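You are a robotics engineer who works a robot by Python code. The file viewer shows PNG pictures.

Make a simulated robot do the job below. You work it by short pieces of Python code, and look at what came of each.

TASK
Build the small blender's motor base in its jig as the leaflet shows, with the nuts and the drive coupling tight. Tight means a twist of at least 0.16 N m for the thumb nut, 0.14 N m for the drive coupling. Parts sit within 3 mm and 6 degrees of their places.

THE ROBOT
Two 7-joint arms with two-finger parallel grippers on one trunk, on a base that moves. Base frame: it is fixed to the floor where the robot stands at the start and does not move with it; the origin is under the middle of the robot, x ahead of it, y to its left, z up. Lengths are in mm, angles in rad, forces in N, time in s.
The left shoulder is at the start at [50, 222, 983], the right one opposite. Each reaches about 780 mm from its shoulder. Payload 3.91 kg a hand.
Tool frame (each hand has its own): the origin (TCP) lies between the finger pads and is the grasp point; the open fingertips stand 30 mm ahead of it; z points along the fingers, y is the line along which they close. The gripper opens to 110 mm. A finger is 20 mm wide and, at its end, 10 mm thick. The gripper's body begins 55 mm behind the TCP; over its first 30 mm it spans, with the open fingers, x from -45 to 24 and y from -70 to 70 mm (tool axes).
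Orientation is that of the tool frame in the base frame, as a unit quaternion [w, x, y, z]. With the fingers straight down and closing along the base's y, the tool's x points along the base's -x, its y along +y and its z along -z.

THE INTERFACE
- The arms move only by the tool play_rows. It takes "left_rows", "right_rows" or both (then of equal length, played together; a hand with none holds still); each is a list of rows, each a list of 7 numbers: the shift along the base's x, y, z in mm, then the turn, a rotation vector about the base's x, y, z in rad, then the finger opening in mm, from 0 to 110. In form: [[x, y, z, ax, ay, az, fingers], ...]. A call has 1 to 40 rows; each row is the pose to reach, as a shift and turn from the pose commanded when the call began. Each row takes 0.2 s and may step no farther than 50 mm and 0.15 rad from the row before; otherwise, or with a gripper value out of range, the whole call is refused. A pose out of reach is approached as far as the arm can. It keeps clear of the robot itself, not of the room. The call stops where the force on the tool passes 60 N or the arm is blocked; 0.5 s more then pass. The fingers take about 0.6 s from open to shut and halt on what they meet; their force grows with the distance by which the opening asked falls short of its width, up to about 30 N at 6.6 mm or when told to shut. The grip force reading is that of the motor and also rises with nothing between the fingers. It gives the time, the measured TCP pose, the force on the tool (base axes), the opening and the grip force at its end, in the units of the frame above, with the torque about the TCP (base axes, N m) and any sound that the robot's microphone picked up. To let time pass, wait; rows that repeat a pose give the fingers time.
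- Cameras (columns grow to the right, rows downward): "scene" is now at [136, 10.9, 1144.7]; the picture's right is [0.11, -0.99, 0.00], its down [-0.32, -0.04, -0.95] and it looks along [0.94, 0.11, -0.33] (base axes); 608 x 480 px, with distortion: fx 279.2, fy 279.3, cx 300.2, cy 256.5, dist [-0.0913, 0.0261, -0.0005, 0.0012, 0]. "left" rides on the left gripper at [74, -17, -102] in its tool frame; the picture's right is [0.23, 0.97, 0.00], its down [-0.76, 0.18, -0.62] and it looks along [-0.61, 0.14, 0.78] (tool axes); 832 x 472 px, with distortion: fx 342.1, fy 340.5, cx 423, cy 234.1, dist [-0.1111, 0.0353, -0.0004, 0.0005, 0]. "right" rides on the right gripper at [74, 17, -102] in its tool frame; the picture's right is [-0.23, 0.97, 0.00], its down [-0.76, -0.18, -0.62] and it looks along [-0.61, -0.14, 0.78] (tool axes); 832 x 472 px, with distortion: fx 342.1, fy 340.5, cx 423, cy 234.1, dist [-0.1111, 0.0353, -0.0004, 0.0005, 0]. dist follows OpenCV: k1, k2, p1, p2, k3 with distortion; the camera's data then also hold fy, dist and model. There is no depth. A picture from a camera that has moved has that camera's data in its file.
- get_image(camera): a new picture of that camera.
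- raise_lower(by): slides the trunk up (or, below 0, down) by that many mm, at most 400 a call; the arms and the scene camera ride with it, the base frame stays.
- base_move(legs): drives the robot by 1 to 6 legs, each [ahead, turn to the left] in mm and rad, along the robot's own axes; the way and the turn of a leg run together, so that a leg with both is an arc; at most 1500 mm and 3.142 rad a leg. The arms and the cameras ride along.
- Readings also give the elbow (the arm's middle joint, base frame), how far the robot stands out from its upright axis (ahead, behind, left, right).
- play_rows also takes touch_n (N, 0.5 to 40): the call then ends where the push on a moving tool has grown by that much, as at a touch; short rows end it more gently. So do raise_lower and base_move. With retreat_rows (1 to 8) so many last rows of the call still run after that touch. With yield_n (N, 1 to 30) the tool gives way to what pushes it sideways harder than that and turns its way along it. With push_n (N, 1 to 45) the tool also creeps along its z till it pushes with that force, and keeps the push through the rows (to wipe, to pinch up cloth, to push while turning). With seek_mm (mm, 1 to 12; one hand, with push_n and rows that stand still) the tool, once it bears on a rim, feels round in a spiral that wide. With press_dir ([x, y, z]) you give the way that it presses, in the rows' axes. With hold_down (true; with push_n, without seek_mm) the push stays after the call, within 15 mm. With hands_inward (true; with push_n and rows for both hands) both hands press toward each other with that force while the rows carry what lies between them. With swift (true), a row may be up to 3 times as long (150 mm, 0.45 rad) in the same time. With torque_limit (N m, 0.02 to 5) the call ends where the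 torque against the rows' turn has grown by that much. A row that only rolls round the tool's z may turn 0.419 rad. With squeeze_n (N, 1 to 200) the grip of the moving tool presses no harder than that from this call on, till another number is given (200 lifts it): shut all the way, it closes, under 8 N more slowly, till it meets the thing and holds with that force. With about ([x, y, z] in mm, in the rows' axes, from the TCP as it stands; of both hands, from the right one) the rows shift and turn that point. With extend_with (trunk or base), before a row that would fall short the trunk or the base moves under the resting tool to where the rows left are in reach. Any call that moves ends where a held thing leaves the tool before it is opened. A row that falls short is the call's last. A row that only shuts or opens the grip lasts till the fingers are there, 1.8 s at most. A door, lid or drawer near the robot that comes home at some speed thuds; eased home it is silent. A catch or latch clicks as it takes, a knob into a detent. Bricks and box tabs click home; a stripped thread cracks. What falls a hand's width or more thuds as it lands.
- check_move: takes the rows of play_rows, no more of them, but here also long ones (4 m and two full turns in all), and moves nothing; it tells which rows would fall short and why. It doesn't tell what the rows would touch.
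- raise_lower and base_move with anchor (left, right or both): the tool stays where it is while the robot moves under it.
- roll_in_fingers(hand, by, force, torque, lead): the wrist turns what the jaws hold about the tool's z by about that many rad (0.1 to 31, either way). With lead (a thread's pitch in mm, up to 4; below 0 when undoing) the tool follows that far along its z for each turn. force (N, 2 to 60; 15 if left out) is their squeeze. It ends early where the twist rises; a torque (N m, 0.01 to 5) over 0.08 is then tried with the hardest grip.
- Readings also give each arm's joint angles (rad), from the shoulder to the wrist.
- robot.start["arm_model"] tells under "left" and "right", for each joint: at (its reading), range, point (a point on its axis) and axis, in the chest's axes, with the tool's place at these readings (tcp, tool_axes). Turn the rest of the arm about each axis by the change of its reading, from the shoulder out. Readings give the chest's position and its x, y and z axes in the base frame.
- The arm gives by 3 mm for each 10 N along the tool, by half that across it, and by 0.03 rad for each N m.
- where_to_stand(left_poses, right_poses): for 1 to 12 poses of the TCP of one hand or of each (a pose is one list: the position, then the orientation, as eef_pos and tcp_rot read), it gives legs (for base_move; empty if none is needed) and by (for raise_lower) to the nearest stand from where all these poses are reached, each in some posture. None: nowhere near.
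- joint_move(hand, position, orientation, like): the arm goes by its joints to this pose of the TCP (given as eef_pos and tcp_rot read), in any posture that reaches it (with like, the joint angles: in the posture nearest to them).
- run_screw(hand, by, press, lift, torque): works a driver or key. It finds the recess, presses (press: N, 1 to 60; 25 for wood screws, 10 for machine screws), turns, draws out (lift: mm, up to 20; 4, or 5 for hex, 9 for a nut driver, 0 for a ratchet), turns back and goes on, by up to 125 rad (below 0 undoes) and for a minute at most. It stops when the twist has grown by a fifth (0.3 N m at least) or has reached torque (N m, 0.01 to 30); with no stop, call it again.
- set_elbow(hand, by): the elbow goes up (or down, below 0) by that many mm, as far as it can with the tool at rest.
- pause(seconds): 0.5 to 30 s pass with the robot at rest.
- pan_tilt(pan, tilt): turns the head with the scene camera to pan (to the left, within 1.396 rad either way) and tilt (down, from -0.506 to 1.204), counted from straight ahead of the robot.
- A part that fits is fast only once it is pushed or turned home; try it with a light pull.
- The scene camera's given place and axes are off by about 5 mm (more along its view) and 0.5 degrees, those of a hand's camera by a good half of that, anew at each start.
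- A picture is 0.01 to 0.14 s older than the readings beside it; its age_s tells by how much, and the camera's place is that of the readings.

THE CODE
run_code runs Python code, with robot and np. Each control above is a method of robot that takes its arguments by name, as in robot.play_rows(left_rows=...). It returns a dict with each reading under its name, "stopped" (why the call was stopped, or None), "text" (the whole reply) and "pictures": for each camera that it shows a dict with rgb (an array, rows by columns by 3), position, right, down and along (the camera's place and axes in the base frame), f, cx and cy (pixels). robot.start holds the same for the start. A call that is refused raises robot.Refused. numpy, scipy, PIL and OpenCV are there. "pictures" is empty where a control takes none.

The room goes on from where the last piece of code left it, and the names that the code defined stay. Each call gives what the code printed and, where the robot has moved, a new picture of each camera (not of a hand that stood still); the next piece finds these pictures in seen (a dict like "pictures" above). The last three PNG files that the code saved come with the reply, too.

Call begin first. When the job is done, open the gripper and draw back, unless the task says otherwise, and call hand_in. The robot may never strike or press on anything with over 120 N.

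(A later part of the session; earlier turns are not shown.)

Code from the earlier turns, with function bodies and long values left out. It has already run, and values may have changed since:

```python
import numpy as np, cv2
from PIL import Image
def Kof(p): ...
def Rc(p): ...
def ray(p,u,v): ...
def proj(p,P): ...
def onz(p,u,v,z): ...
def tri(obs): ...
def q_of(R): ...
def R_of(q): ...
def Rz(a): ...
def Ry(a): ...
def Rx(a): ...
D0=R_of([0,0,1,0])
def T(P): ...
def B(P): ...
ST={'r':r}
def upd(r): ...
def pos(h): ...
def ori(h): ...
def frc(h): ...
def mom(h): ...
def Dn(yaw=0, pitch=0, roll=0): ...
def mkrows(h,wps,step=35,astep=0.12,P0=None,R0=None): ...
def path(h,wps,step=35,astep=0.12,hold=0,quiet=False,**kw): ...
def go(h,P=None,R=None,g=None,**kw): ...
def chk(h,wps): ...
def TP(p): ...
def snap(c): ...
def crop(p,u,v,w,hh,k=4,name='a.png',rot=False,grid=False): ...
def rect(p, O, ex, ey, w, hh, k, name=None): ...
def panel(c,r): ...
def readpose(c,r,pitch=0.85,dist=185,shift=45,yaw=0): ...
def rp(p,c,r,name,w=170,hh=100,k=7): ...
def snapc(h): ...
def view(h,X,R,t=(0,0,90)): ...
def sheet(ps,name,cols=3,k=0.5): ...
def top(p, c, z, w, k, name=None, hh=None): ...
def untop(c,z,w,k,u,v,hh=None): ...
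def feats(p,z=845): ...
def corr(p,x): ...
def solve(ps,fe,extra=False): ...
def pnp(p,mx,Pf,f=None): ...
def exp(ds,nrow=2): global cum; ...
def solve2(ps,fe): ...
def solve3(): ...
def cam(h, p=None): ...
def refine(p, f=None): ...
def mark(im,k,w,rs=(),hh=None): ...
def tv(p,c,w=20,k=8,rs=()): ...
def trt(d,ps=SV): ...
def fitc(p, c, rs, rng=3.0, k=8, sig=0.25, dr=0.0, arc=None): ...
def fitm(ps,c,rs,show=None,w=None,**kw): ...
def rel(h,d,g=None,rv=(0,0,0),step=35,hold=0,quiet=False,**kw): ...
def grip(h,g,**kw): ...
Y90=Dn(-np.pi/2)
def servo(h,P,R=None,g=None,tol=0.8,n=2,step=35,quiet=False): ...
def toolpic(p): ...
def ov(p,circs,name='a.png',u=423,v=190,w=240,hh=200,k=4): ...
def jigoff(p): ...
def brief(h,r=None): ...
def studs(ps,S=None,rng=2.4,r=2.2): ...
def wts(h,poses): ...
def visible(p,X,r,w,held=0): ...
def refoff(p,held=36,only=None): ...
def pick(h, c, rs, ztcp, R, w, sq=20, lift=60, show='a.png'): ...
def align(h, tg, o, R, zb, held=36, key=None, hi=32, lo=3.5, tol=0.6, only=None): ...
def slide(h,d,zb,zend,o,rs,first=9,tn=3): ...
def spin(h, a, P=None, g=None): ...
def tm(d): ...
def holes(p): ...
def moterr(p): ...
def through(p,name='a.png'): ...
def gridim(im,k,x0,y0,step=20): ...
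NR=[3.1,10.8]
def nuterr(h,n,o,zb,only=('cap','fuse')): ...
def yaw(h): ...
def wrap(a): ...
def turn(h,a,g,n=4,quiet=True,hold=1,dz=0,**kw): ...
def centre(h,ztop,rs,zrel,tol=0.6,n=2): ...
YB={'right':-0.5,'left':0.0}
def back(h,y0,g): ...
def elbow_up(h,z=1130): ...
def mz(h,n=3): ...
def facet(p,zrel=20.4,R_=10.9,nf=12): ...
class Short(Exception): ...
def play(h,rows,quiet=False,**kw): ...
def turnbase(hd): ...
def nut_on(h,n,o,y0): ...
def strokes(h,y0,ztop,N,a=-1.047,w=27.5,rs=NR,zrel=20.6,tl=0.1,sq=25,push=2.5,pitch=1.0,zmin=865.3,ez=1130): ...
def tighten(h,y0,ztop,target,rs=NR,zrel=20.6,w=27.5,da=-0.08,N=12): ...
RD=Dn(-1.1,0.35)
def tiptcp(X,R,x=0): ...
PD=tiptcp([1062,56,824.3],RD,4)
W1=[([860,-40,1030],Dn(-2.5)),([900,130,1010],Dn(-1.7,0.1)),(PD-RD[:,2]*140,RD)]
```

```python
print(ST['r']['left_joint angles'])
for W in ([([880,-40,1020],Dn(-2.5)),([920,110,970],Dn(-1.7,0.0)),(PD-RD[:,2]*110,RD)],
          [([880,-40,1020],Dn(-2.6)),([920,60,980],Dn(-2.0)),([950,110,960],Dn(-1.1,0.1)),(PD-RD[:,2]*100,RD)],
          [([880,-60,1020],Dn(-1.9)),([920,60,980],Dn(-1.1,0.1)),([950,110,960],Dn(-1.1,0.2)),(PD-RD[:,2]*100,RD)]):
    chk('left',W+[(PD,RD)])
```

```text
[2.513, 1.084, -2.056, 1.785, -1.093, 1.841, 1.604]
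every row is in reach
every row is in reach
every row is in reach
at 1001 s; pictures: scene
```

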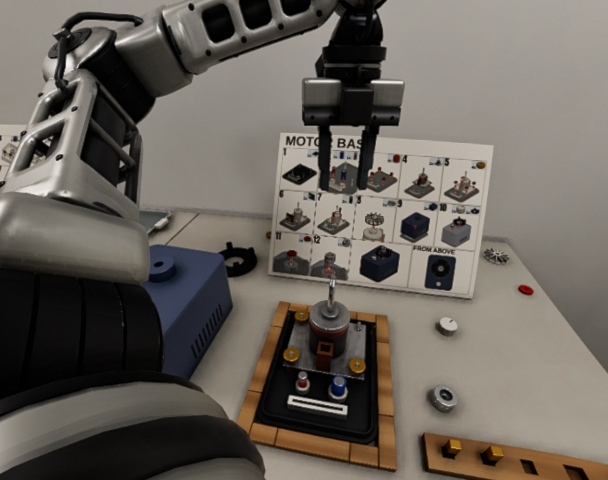

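```python
path('left',[([880,-40,1020],Dn(-2.6)),([920,60,980],Dn(-2.0)),([950,110,960],Dn(-1.1,0.1))],step=25,astep=.1,hold=1)
SD=[cam('left')]
go('left',PD-RD[:,2]*90+[0,8,0],RD,36,step=10,astep=.05,touch_n=3,hold=1)
p1=cam('left'); c=fitc(p1,[1060,56,832.5],NR,rng=5); print(c)
sheet([tv(p1,c,50,8,NR)],'a.png',1,1)
```

```text
L t=1006 P [948.9 109.6 961.4] z [0.044, -0.09, -0.995] yaw -1.099 F [-0.8  0.1  0. ] M [-0.05  0.02  0.04] open 40.6 gf 0.1 elb [ 694.  243. 1056.] | stop:  | left roll: [5.411, -0.349]
L t=1011 P [1045.    97.   938.1] z [0.154, -0.302, -0.941] yaw -1.103 F [ 1.1  0.2 -0.8] M [-0.01  0.01  0.02] open 36.5 gf 0.1 elb [ 731.  207. 1091.] | stop:  | left roll: [5.236, -0.698]
[1057.2   57.8  832.5]
at 1011 s; pictures: scene, left, a.png
```

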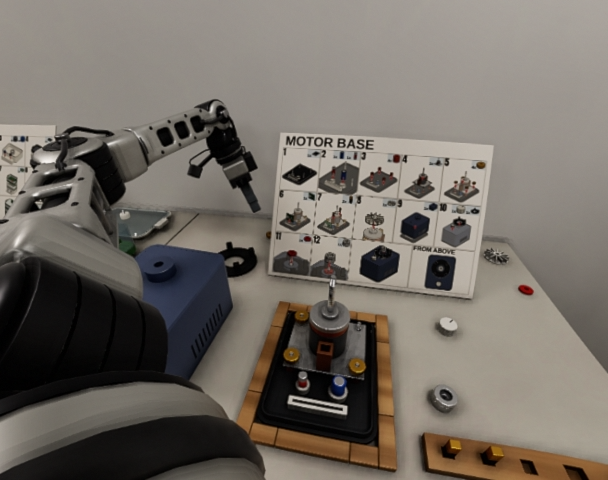

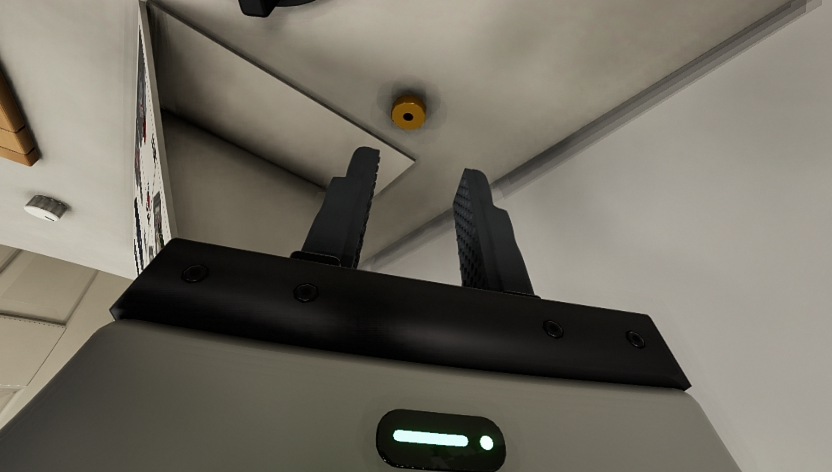

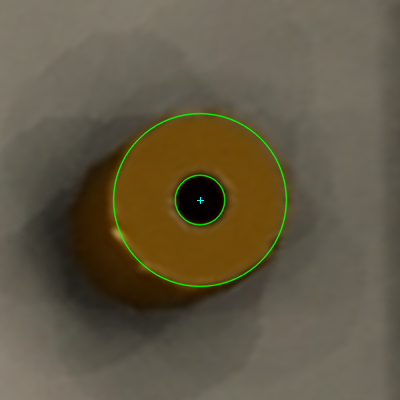

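```python
PD=tiptcp([c[0],c[1],824.8],RD,4)
r=rel('left',PD-RD[:,2]*25-p1['tcp'],34,step=5,touch_n=3,hold=1)
p=cam('left'); c=fitc(p,c,NR); PD=tiptcp([c[0],c[1],824.8],RD,4); print(c,PD-p['tcp'])
if not r['stopped']:
    r=rel('left',PD-p['tcp'],34,step=3,touch_n=2.5,hold=1)
    p=cam('left'); c=fitc(p,c,NR); PD=tiptcp([c[0],c[1],824.8],RD,4); print(c,RD.T@(PD-p['tcp']))
ov(p,[(c,3.1),(c,10.8)],w=160,hh=130,v=175,k=5);
```

```text
L t=1014 P [1050.1   72.   876.6] z [0.154, -0.302, -0.941] yaw -1.103 F [ 0.3  0.  -0.4] M [0.03 0.03 0.  ] open 33.7 gf 0.0 elb [ 743.  193. 1086.] | stop:  | left roll: [5.236, -0.698]
[1056.8   58.2  832.5] [  3.5   -7.87 -22.45]
L t=1016 P [1054.7   62.   854.5] z [0.156, -0.303, -0.94] yaw -1.101 F [ 0.5 -0.5 -0.7] M [ 0.02 -0.01  0.01] open 33.7 gf 0.1 elb [ 748.  185. 1083.] | stop:  | left roll: [5.236, -0.698]
[1057.1   57.3  832.5] [ 0.77  0.11 -0.13]
at 1016 s; pictures: scene, left, a.png
```

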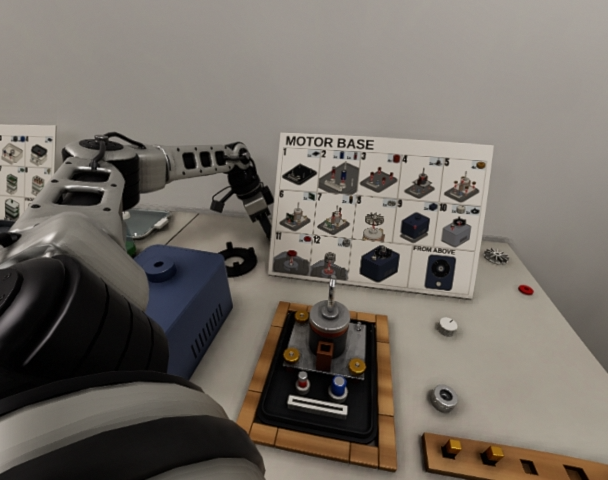

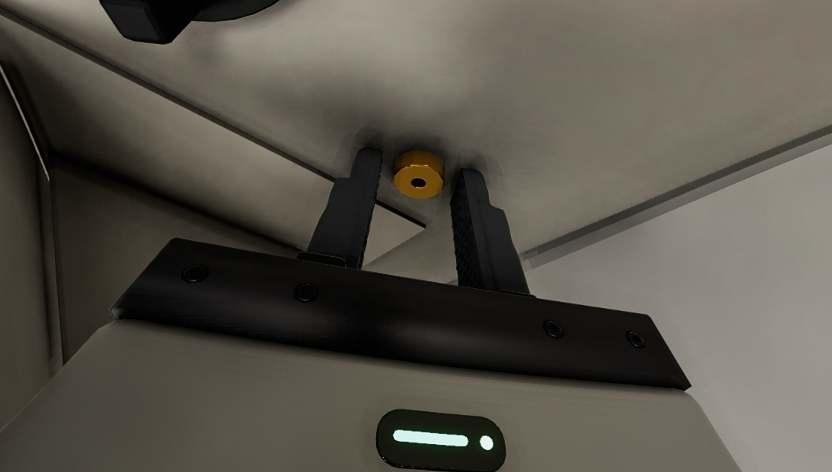

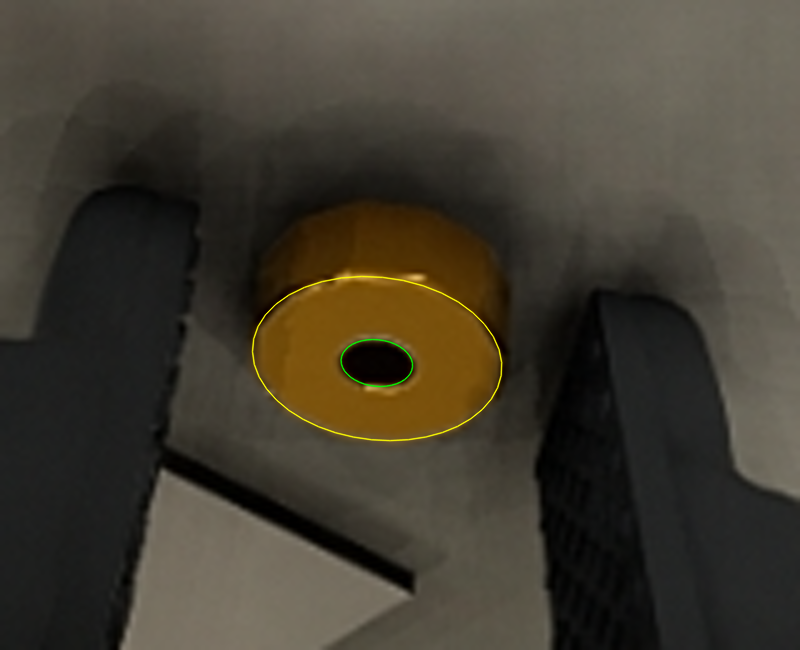

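```python
grip('left',0,squeeze_n=25); zg=cam('left')['tcp'][2]
rel('left',[0,4,10],step=4,quiet=True)
p=cam('left'); o_=p['Rt'].T@(fitc(p,c+[0,4,10],NR)-p['tcp']); print(o_)
go('left',[1020,160,zg+12],RD,step=12,touch_n=3,hold=1)
r=rel('left',[0,0,-16],step=1,touch_n=2.5); print(zg)
if r['stopped'] and abs(pos('left')[2]-zg)<2.5:
    grip('left',36); rel('left',-RD[:,2]*60,step=10,quiet=True)
    go('left',[1020,155,910],Dn(-1.6),step=10,hold=1)
    p1=cam('left'); c=fitc(p1,[1022.5,155,832.5],NR,rng=5); print(c)
```

```text
L t=1017 P [1054.6   61.9  854.5] z [0.156, -0.303, -0.94] yaw -1.101 F [-0.5  0.2 -0.1] M [-0.01  0.02 -0.01] open 21.7 gf 22.8 elb [ 748.  185. 1083.] | stop:  | left roll: [5.236, -0.698]
[ 1.58  0.27 23.32]
L t=1022 P [1021.3  161.1  865.9] z [0.156, -0.303, -0.94] yaw -1.101 F [ 0.6 -0.3 -1.1] M [-0.   -0.01  0.01] open 21.7 gf 22.9 elb [ 706.  237. 1066.] | stop:  | left roll: [5.061, -0.873]
L t=1026 P [1020.4  161.5  855.4] z [0.154, -0.302, -0.941] yaw -1.103 F [-0.5  0.3  0.1] M [-0.05  0.02  0.  ] open 21.7 gf 23.3 elb [ 704.  231. 1066.] | stop: stopped in row 15 (left hand): the force on the tool changed by as much as was asked | left roll: [5.061, -0.873]
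854.4942052880552
L t=1027 P [1020.4  161.5  855.4] z [0.154, -0.302, -0.941] yaw -1.103 F [ 0.3 -0.6 -0.5] M [ 0.02 -0.02 -0.03] open 35.8 gf 0.1 elb [ 705.  235. 1064.] | stop:  | left roll: [5.061, -0.873]
L t=1030 P [1021.4  154.   911.8] z [-0.003, -0.002, -1.0] yaw -1.598 F [ 0.2 -0.6 -0.3] M [ 0.03 -0.01 -0.02] open 35.8 gf 0.0 elb [ 738.  198. 1085.] | stop:  | left roll: [4.712, -1.222]
[1023.8  155.2  832.5]
at 1030 s; pictures: scene, left
```

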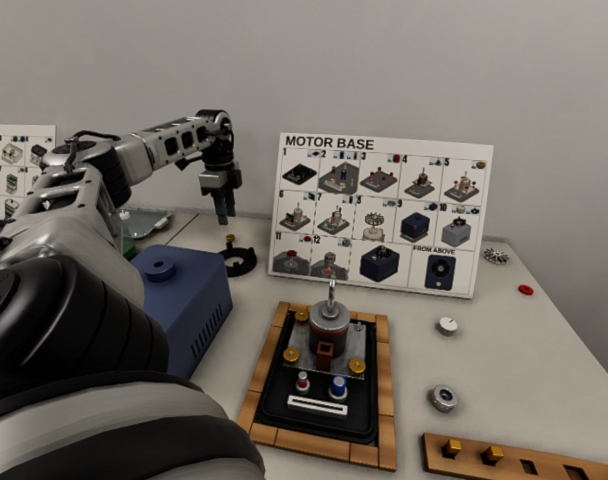

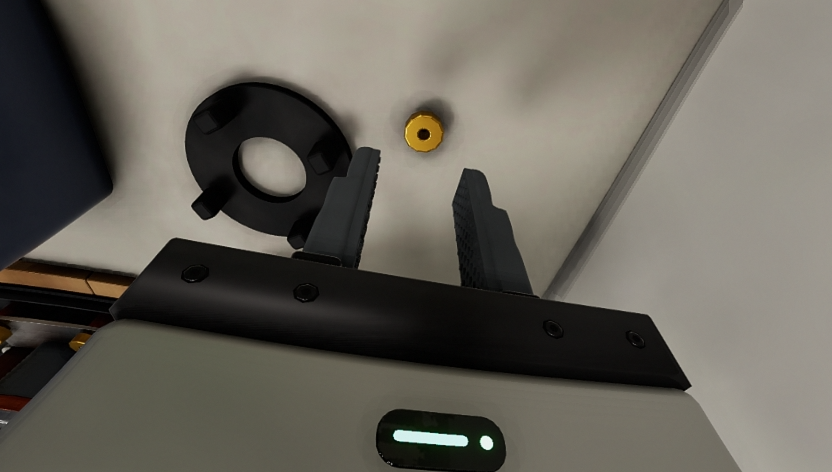

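```python
SD.append(p1)
oN=pick('left',c,NR,853,Dn(-1.6),34,sq=25,lift=90)
SD.append(cam('left'))
W2=[([940,90,990],Dn(-2.0)),([880,-40,1030],Dn(-2.7)),([800,-174,1045],Dn(2.78)),([760,-174,1045],Dn(2.78))]
chk('left',W2+[([760,-174,886],Dn(2.78)),([760,-174,886],Dn(1.7))])
```

```text
off [  0.59   0.48 -17.81] 2.685355263706242
  off [  0.55   0.18 -20.29] 0.20516366820311305
L t=1035 P [1023.9  154.8  852.9] z [-0.002, -0.001, -1.0] yaw -1.598 F [-0.1  0.  -0.1] M [ 0.    0.01 -0.02] open 21.5 gf 23.6 elb [ 741.  198. 1074.] | stop:  | left roll: [4.712, -1.222]
L t=1037 P [1024.4  154.8  944.7] z [-0.002, -0.001, -1.0] yaw -1.598 F [ 1.  -1.5 -0.3] M [-0.01  0.02 -0.01] open 21.5 gf 23.3 elb [ 743.  196. 1094.] | stop:  | left roll: [4.712, -1.222]
  in hand [  0.     0.2  -20.26]
every row is in reach
at 1037 s; pictures: scene, left, a.png
```

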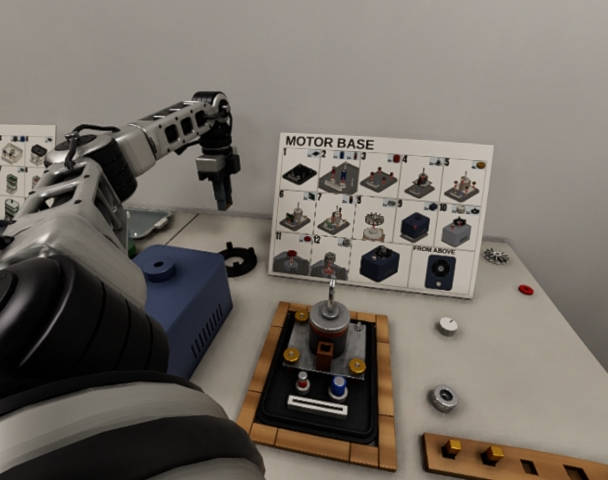

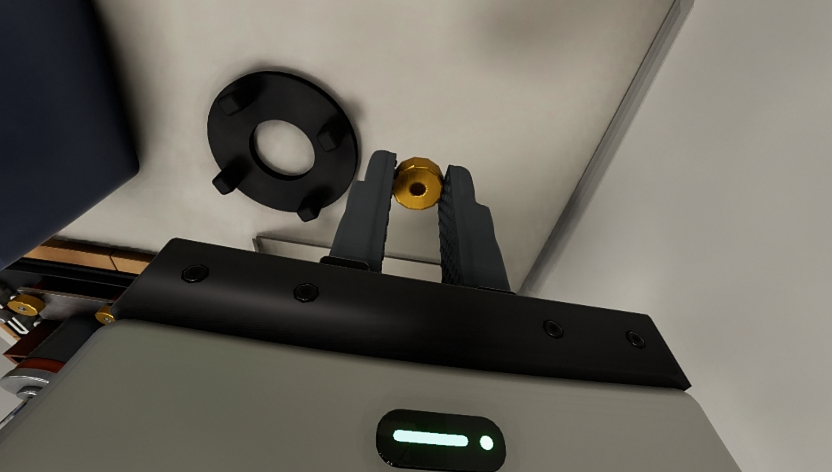

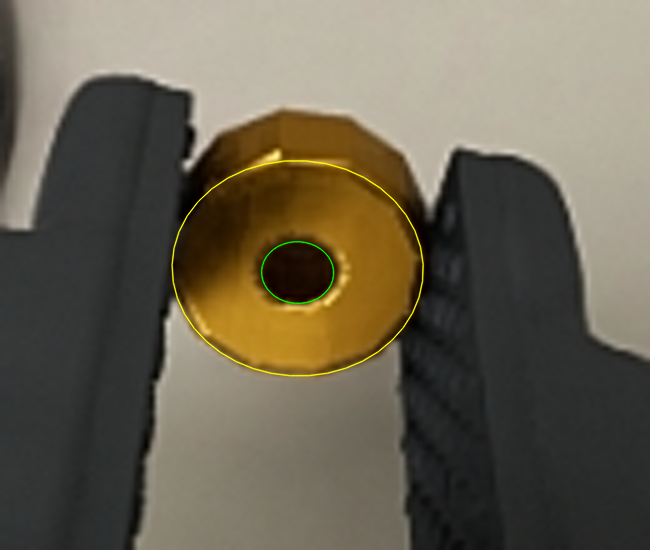

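```python
path('left',W2,step=25,astep=.1,hold=1); upd(robot.pan_tilt(pan=0.5,tilt=0.7))
elbow_up('left',1180)
b=nut_on('left','BR',oN,2.78)
```

```text
L t=1042 P [ 759.  -171.1 1043.1] z [-0.004, -0.001, -1.0] yaw 2.782 F [ 0.3  0.4 -1.1] M [-0.01  0.02 -0.02] open 21.5 gf 23.2 elb [ 783.  105. 1150.] | stop:  | left roll: [4.363, -1.745]
elbow [ 768.  110. 1179.] None
stud seen [ 0.8 -0.1  0. ] d [-0.1   0.26]
left at [ 760.4  -174.46  903.55] err [-0.03 -0.53 -0.5 ] rot [-2. -1. -3.] it 1 stop None
L t=1056 P [ 759.4 -174.9  890. ] z [-0.001, -0.002, -1.0] yaw 2.779 F [ 0.4 -0.8 -3.2] M [ 0.01  0.01 -0.04] open 21.4 gf 23.5 elb [ 786.  111. 1128.] | stop: stopped in row 15 (left hand): the force on the tool changed by as much as was asked | left roll: [4.363, -1.571]
bottom 857.5426431728541
at 1056 s; pictures: scene, left, b.png
```

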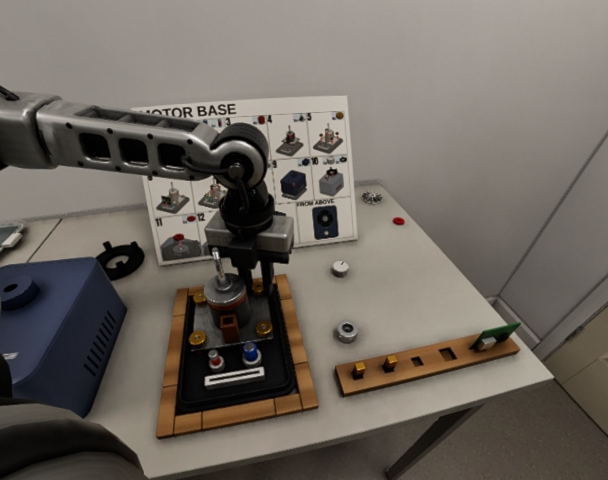

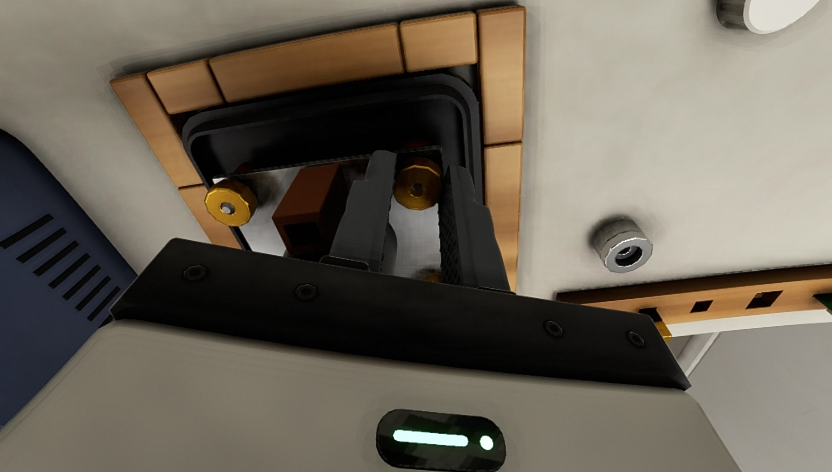

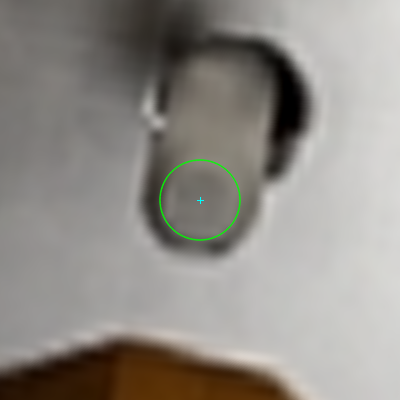

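```python
r=turn('left',-1.047,0,n=5,push_n=3,torque_limit=0.12,quiet=False); grip('left',27.5,quiet=True)
zt_,done=strokes('left',2.78,869.2,28,w=27.5,zrel=21.5,ez=1160); print(zt_,done)
p=cam('left'); ov(p,[],'a.png',w=120,hh=110,v=185,k=5);
```

```text
L t=1057 P [ 759.4 -175.1  889.8] z [-0.004, -0.001, -1.0] yaw 1.726 F [-1.3 -0.8  1.8] M [0.03 0.02 0.04] open 21.4 gf 23.4 elb [ 787.  110. 1124.] | stop:  | left roll: [3.316, -2.618]
0 off [-0.6 -0.6] 20.4 z 889.1->889.6 a -1.04 F [1. 1. 2.] Mz 0.02 
1 off [-0.1 -0.3] 21.7 z 889.9->890.7 a -1.05 F [ 3. -0.  3.] Mz 0.03 
elbow [ 777.  104. 1166.] None
2 off [-0.5  0.7] 21.7 z 889.5->889.3 a -1.05 F [3. 0. 3.] Mz 0.01 
3 off [-0.3 -0.3] 20.5 z 890.1->889.5 a -1.04 F [3. 4. 1.] Mz 0.00 
4 off [-0.3 -0.3] 21.9 z 888.4->888.5 a -1.05 F [ 3.  2. -0.] Mz 0.02 
5 off [ 0.  -0.5] 21.8 z 889.1->888.9 a -1.04 F [0. 1. 3.] Mz 0.07 
6 off [0.  0.8] 20.7 z 889.5->888.4 a -1.05 F [ 2. -0.  3.] Mz 0.03 
elbow [ 776.  105. 1163.] None
7 off [-0.1  0.5] 21.7 z 890.5->889.0 a -1.06 F [2. 3. 3.] Mz 0.03 
8 off [0.4 0.2] 21.7 z 888.5->888.3 a -1.04 F [3. 1. 2.] Mz 0.02 
9 off [1.1 0.4] 20.6 z 888.8->888.6 a -1.04 F [-1.  0.  3.] Mz 0.02 
10 off [ 0.7 -0.5] 21.6 z 888.1->887.9 a -1.04 F [1. 0. 4.] Mz 0.04 
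11 off [ 0.  -0.3] 21.4 z 887.9->887.6 a -1.05 F [0. 1. 3.] Mz 0.01 
elbow [ 781.  104. 1154.] None
12 off [-0.8 -0.4] 20.7 z 887.1->887.4 a -1.05 F [4. 3. 4.] Mz 0.01 
13 off [ 0.  -0.3] 21.7 z 887.0->886.2 a -1.04 F [ 3. -1.  2.] Mz 0.02 
14 off [0.1 0.8] 21.5 z 887.0->886.9 a -1.05 F [1. 1. 3.] Mz 0.02 
15 off [0.1 0.3] 20.4 z 887.5->887.3 a -1.05 F [ 0. -0.  3.] Mz 0.03 
16 off [-0.8 -0.1] 21.8 z 888.3->888.2 a -1.05 F [0. 4. 3.] Mz 0.02 
elbow [ 779.  102. 1158.] None
17 off [ 0.2 -0.5] 21.9 z 887.8->886.4 a -1.05 F [-0.  1.  2.] Mz 0.03 
18 off [-0.4 -0.4] 20.5 z 887.0->885.9 a -1.05 F [3. 3. 2.] Mz 0.05 
19 off [-0.8  0.1] 21.9 z 887.1->885.8 a -1.04 F [2. 6. 3.] Mz 0.03 
20 off [-0.6 -0.3] 21.8 z 884.8->886.6 a -1.04 F [1. 1. 3.] Mz 0.01 
21 off [-0.6  0.6] 20.6 z 885.4->884.3 a -1.04 F [0. 1. 2.] Mz 0.00 
elbow [ 782.  104. 1157.] None
22 off [-0.2 -0.2] 21.9 z 885.1->884.9 a -1.05 F [-0.  1.  2.] Mz 0.03 
23 off [0.3 0.1] 21.6 z 884.8->884.8 a -0.31 F [-1. -0.  0.] Mz -0.01 stopped in row 3 (left hand): the torque grew by the amount asked; the
865.3 True
at 1181 s; pictures: scene, left, a.png
```

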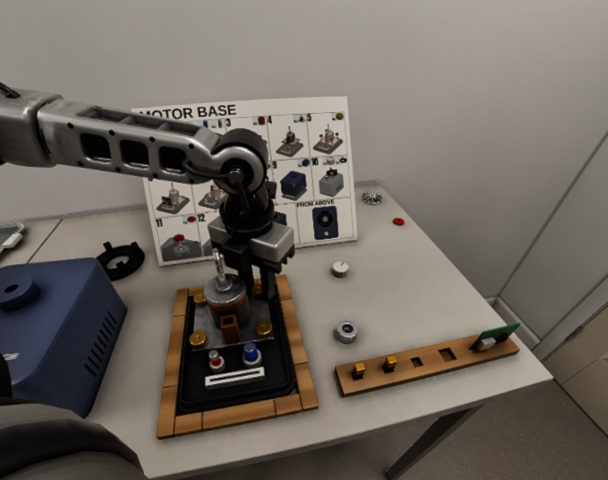

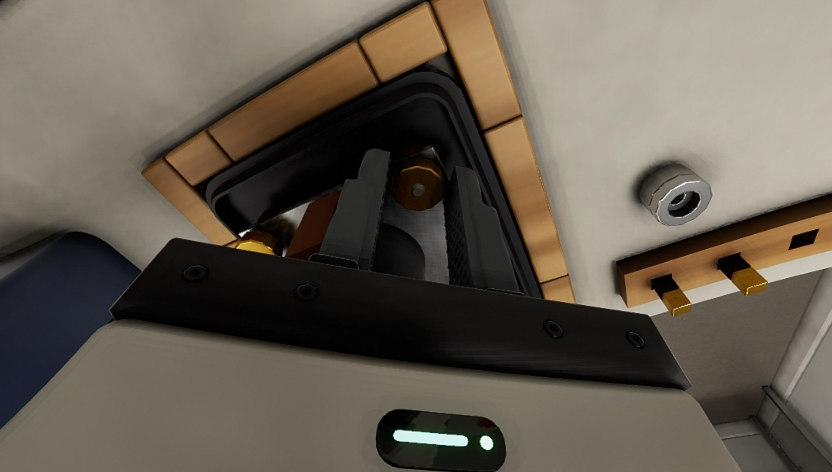

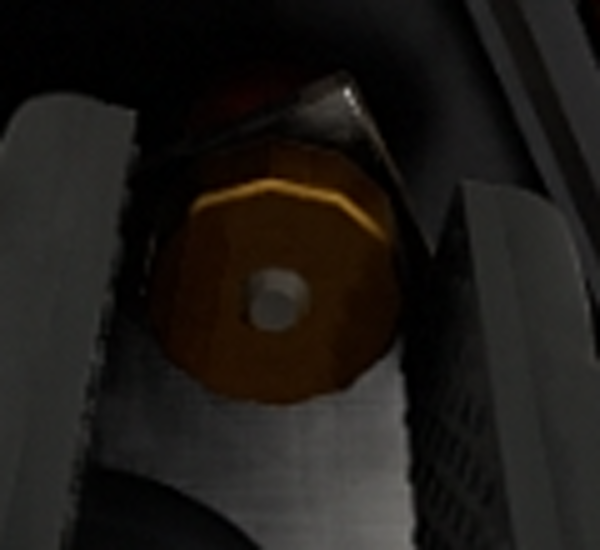

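```python
rel('left',[0,0,2],hold=1,quiet=True)
for k in range(3):
    ok=tighten('left',2.78,865.4,0.25,zrel=21.5,w=27.5); print(ok)
    grip('left',27.5,quiet=True)
    if ok: break
if ok:
    back('left',2.26,28); rel('left',[0,0,170],step=12)
```

```text
start [ 0.3 -0.2] 21.3 Mz0 0.020
  a -0.080 21.1 Mz 0.02 [-0. -0. -1.]
  a -0.155 20.6 Mz 0.12 [0. 1. 0.]
  a -0.240 20.4 Mz 0.15 [-0.  1.  0.]
  a -0.314 20.4 Mz 0.14 [0. 1. 1.]
  a -0.392 20.4 Mz 0.13 [-0. -0. -0.]
  a -0.473 20.3 Mz 0.13 [0. 1. 2.]
  a -0.560 20.3 Mz 0.14 [-0.  0. -0.]
  a -0.637 20.3 Mz 0.14 [ 0.  0. -0.]
  a -0.713 20.3 Mz 0.13 [1. 0. 0.]
  a -0.795 20.3 Mz 0.21 [-1. -3. -0.]
  a -0.873 20.3 Mz 0.19 [-1. -3. -0.]
  a -0.953 20.3 Mz 0.26 [-2. -3. -0.]
False
start [0.3 0.2] 21.5 Mz0 0.010
  a -0.082 20.9 Mz -0.03 [0. 0. 1.]
  a -0.151 20.5 Mz 0.17 [ 0.  1. -0.]
  a -0.232 20.3 Mz 0.23 [-2.  0. -0.]
  a -0.310 20.3 Mz 0.24 [-0.  0.  1.]
  a -0.386 20.3 Mz 0.24 [1. 3. 0.]
  a -0.472 20.3 Mz 0.20 [0. 2. 0.]
  a -0.547 20.3 Mz 0.28 [ 0.  3. -0.]
  a -0.631 20.3 Mz 0.22 [ 0.  3. -1.]
True
L t=1204 P [ 758.9 -173.8 1057. ] z [0.001, -0.003, -1.0] yaw 2.262 F [-0.   0.4 -0.9] M [-0.01  0.01  0.01] open 27.1 gf 0.0 elb [ 766.  109. 1190.] | stop:  | left roll: [3.84, -2.443]
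at 1204 s; pictures: scene, left
```

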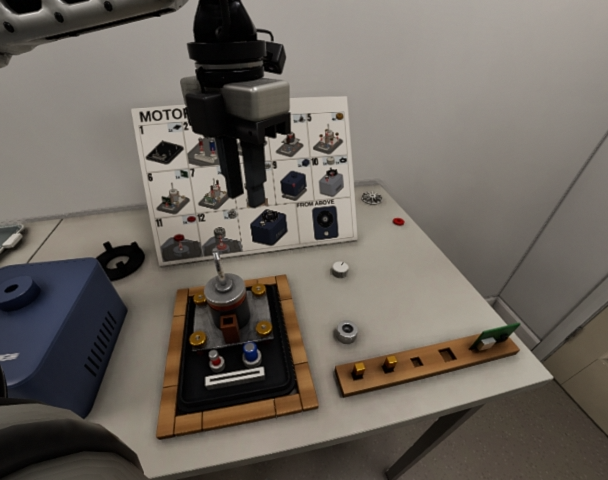

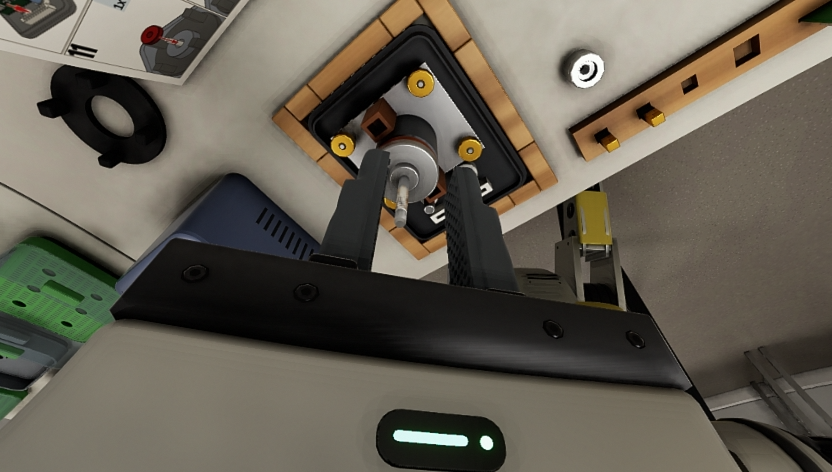

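```python
turnbase(0); upd(robot.pan_tilt(pan=-0.1,tilt=0.7))
go('left',[680,170,1090],Dn(1.5),110,quiet=True)
SB=[]
for P,R in[([640,-480,990],Dn(-0.9)),([590,-490,950],Dn(-0.1)),([602,-490,945],Y90)]:
    go('right',P,R,30,hold=2); SB.append(cam('right'))
sheet([gridim(top(p,[602,-498],879.5,100,6,hh=50),6,-50,-25,10) for p in SB]+[gridim(rect(SB[1],[600.5,-448,890],[0,-1,0],[0,0,-1],100,70,6)[:300],6,-50,0,10)],'a.png',2,1)
```

```text
None [345.1, -53.6, 0.211] [ 328.03 -128.18 1076.4 ]
R t=1207 P [ 620.3 -528.1 1024.1] z [-0.0, -0.004, -1.0] yaw -0.727 F [ 0.7  0.3 -0.2] M [0.02 0.02 0.03] open 36.4 gf 0.1 elb [ 395. -648. 1088.] | stop:  | 
L t=1207 P [ 689.1  114.2 1057.2] z [-0.0, -0.002, -1.0] yaw 2.962 F [-0.2  0.  -0.2] M [-0.01  0.02  0.01] open 27.1 gf 0.1 elb [ 510.  336. 1190.] | stop:  | 
R t=1212 P [ 637.6 -477.7  990.5] z [0.0, 0.0, -1.0] yaw -0.901 F [ 0.5 -0.3 -0.3] M [-0.02 -0.03 -0.01] open 30.2 gf 0.1 elb [ 418. -645. 1093.] | stop:  | right roll: [4.538, -1.396]
R t=1214 P [ 591.8 -490.7  948.9] z [0.002, 0.002, -1.0] yaw -0.096 F [0.8 0.5 0. ] M [-0.01  0.01  0.04] open 30.2 gf 0.1 elb [ 357. -646. 1075.] | stop:  | right roll: [5.236, -0.524]
R t=1217 P [ 603.  -490.4  946.5] z [-0.002, -0.001, -1.0] yaw -1.570 F [-0.4  0.3  1.5] M [-0.01 -0.04  0.  ] open 30.2 gf 0.1 elb [ 368. -650. 1078.] | stop:  | right roll: [3.84, -2.094]
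at 1217 s; pictures: scene, right, left, a.png
```

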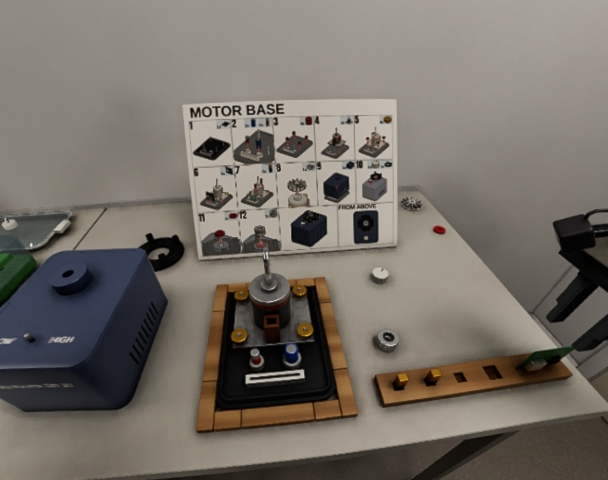

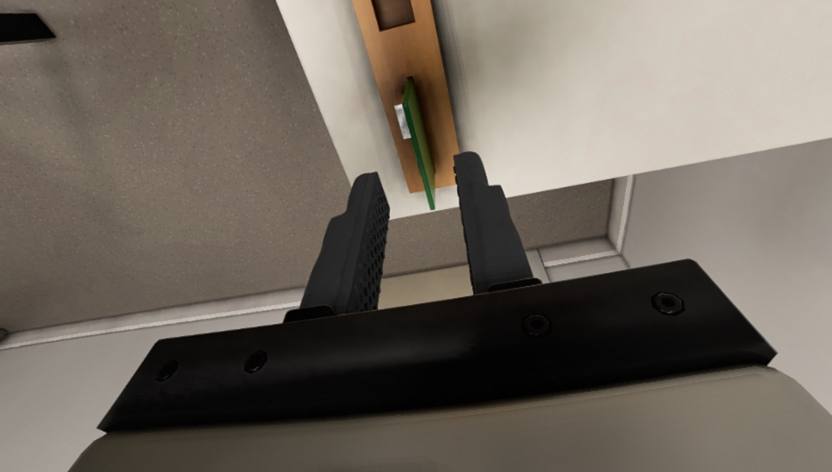

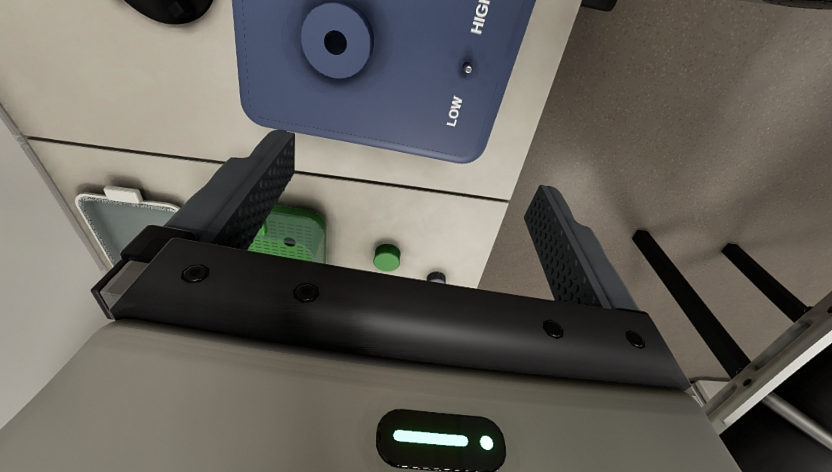

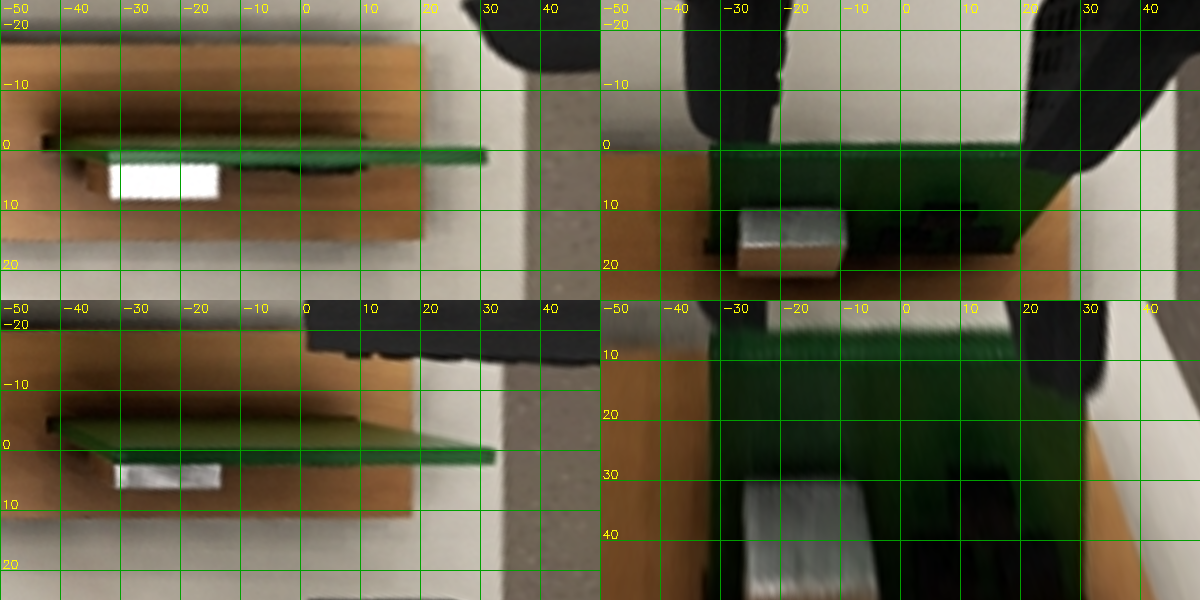

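```python
p=servo('right',[602.3,-498,920],Y90,20,step=10)
r=rel('right',np.array([602.3,-498,896])-p['tcp'],20,step=4,touch_n=2.5,hold=1)
p=cam('right'); a=gridim(top(p,[*p['tcp'][:2]],880,100,6,hh=40),6,-50,-20,10)
if not r['stopped']:
    grip('right',0,squeeze_n=200); zb_top=880-cam('right')['tcp'][2]
    rel('right',[0,0,15],step=3,hold=1); rel('right',[0,0,55],step=12,hold=1)
    p4=cam('right'); q=toolpic(p4); print(zb_top)
    b=gridim(rect(q,[-45,-1.25+YB['right'],-5],[1,0,0],[0,0,-1],100,80,6),6,-45,5,10)
    Image.fromarray(np.vstack([a,b])).save('a.png'); crop(p4,423,170,200,220,4,'b.png')
```

```text
right at [ 602.18 -498.14  919.26] err [-0.12 -0.14 -0.74] rot [-1.  1. -0.] it 1 stop None
R t=1221 P [ 603.3 -497.9  895.6] z [-0.002, -0.001, -1.0] yaw -1.570 F [ 0.4 -0.3 -0.1] M [ 0.    0.06 -0.03] open 20.3 gf 0.1 elb [ 355. -650. 1079.] | stop:  | right roll: [3.84, -1.92]
R t=1222 P [ 603.6 -497.8  895.6] z [-0.002, -0.001, -1.0] yaw -1.570 F [ 1.3 -0.8 -0.3] M [ 0.   -0.07 -0.01] open 1.8 gf 30.0 elb [ 355. -650. 1079.] | stop:  | right roll: [3.84, -1.92]
R t=1223 P [ 602.2 -499.   910.3] z [-0.003, -0.003, -1.0] yaw -1.570 F [-0.2  0.3 -0.5] M [-0.01 -0.01  0.  ] open 1.8 gf 29.3 elb [ 357. -647. 1080.] | stop:  | right roll: [3.84, -1.92]
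R t=1224 P [ 602.1 -498.   966.1] z [-0.002, -0.001, -1.0] yaw -1.570 F [ 0.3  0.  -0.4] M [-0.04 -0.   -0.02] open 1.8 gf 30.3 elb [ 366. -649. 1081.] | stop:  | right roll: [3.84, -2.094]
-15.528650366935835
at 1224 s; pictures: scene, right, a.png, b.png
```

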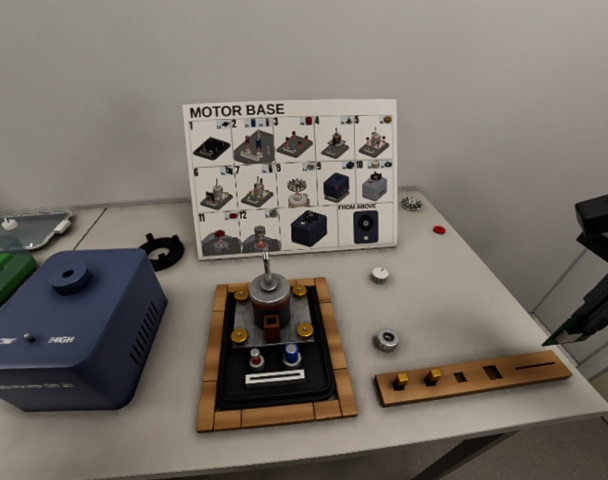

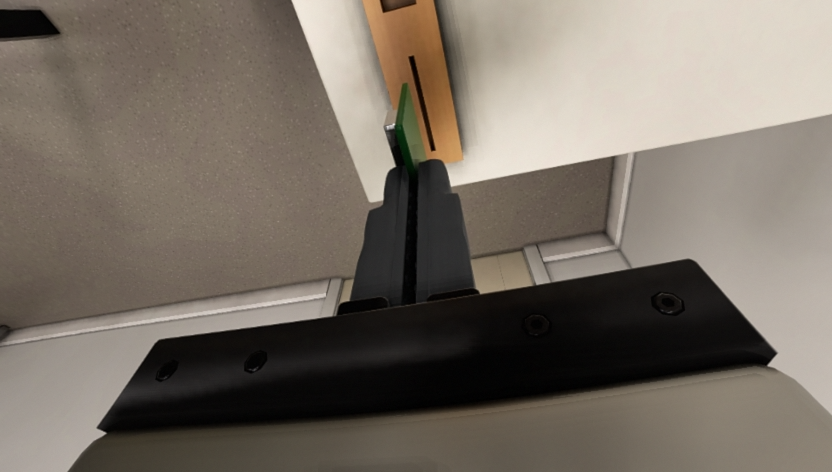

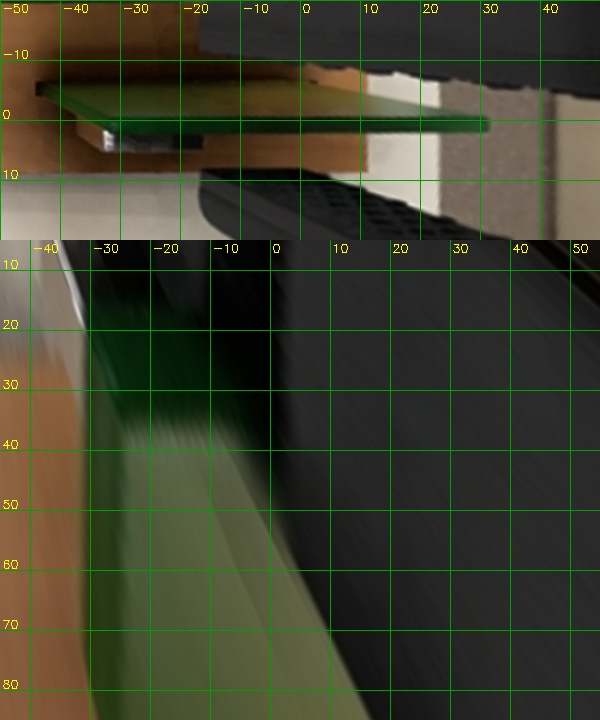

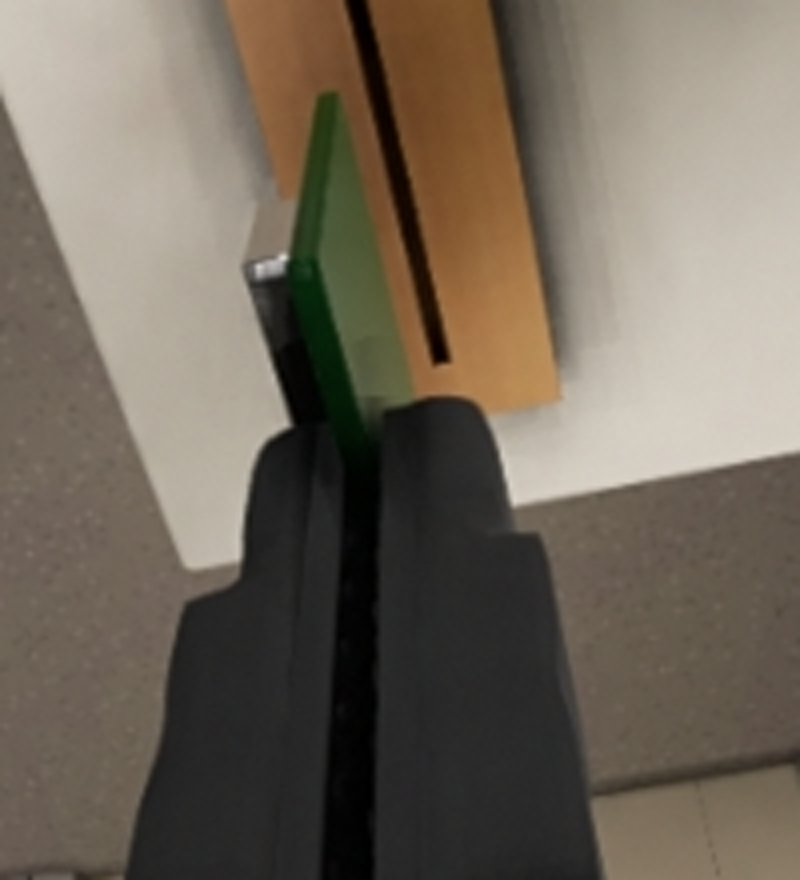

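```python
tc=onz(q,398.4,125.1,zb_top); o_,d_=ray(q,404.6,83.1); bc=o_+d_*(tc[0]-o_[0])/d_[0]; print(tc,bc)
go('right',[600,-300,970],Y90,quiet=True)
go('right',[628,-128,970],Y90,step=25,quiet=True)
p5=servo('right',[628,-128,847.5-bc[2]+8],Y90,step=8,tol=1.2,n=1)
def slotview(p,name='a.png'):
    W=p['tcp']+p['Rt']@D0.T@np.array([bc[0],bc[1],bc[2]]); W2=p['tcp']+p['Rt']@D0.T@np.array([bc[0]+63,bc[1],bc[2]]); print('corner',W,W2)
    im=gridim(top(p,[W[0],W[1]-25,0],847.5,90,14,hh=26),14,-20,-13,5); Image.fromarray(im).save(name); return W
W=slotview(p5); print(refoff(p5,80,('cap','fuse')))
```

```text
[-31.69   0.05 -15.53] [-31.69  -0.2  -71.14]
right at [ 628.56 -128.43  927.3 ] err [ 0.56 -0.43  0.67] rot [ 4.  3. -3.] it 1 stop None
corner [628.25 -96.47 856.28] [ 628.09 -159.47  856.05]
  refs {'fuse': [1.4, -0.4]}
{'fuse': array([ 1.4, -0.4])}
at 1230 s; pictures: scene, right, a.png
```

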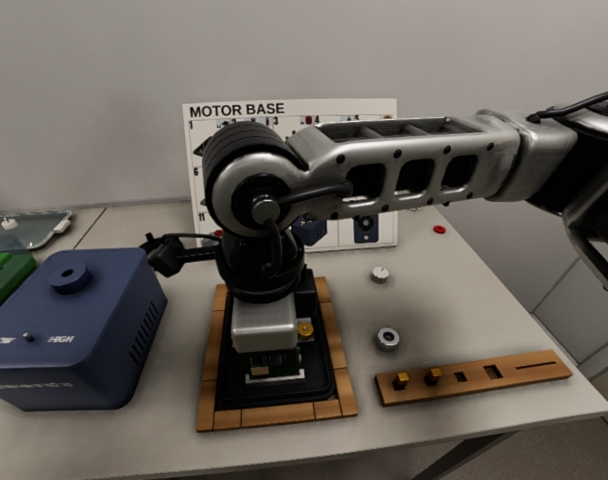

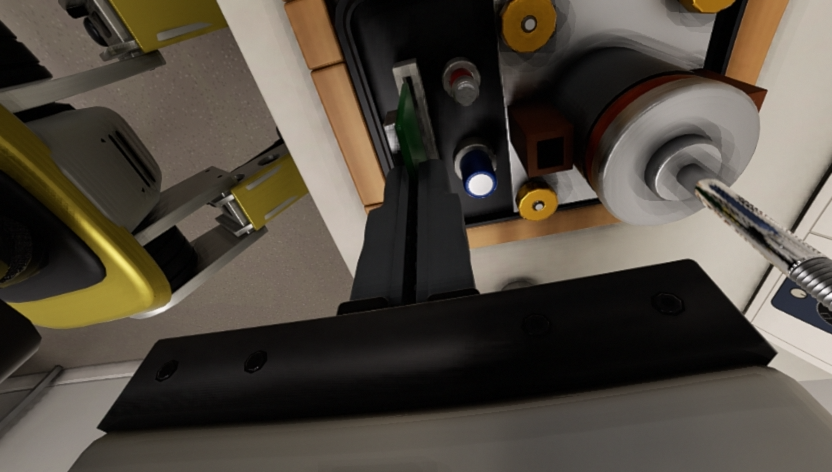

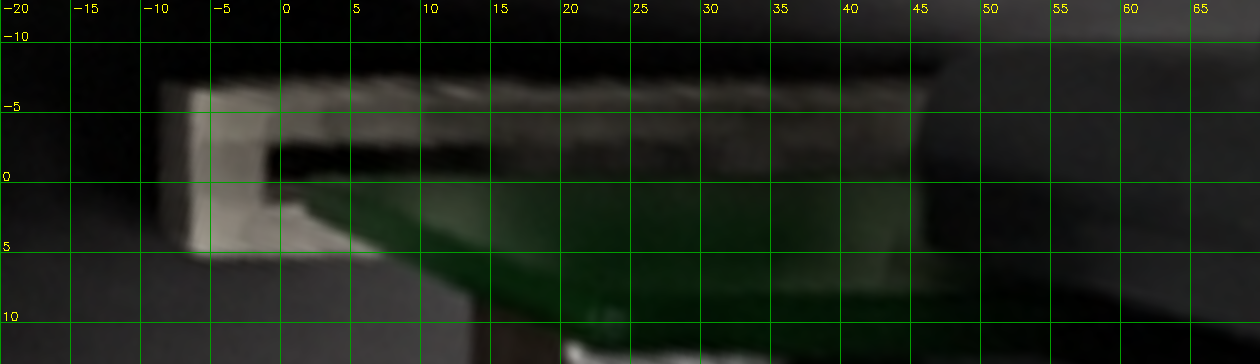

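```python
rel('right',[0.7,0,-5.5],step=2,hold=1,quiet=True)
p=cam('right'); W=slotview(p)
r=rel('right',[0,0,-18],step=1,touch_n=4)
p=cam('right'); print('bottom',p['tcp'][2]+bc[2]); crop(p,423,130,200,200,4,'b.png')
```

```text
corner [629.3  -96.82 851.6 ] [ 629.24 -159.82  851.3 ]
R t=1235 P [ 628.4 -126.3  907.1] z [-0.002, 0.003, -1.0] yaw -1.573 F [-0.1  0.  -0.1] M [-0.02 -0.02  0.01] open 1.8 gf 30.2 elb [ 666. -415. 1099.] | stop: stopped in row 17 (right hand): the force on the tool changed by as much as was asked | right roll: [2.793, -3.142]
bottom 835.9392398761336
at 1235 s; pictures: scene, right, a.png, b.png
```

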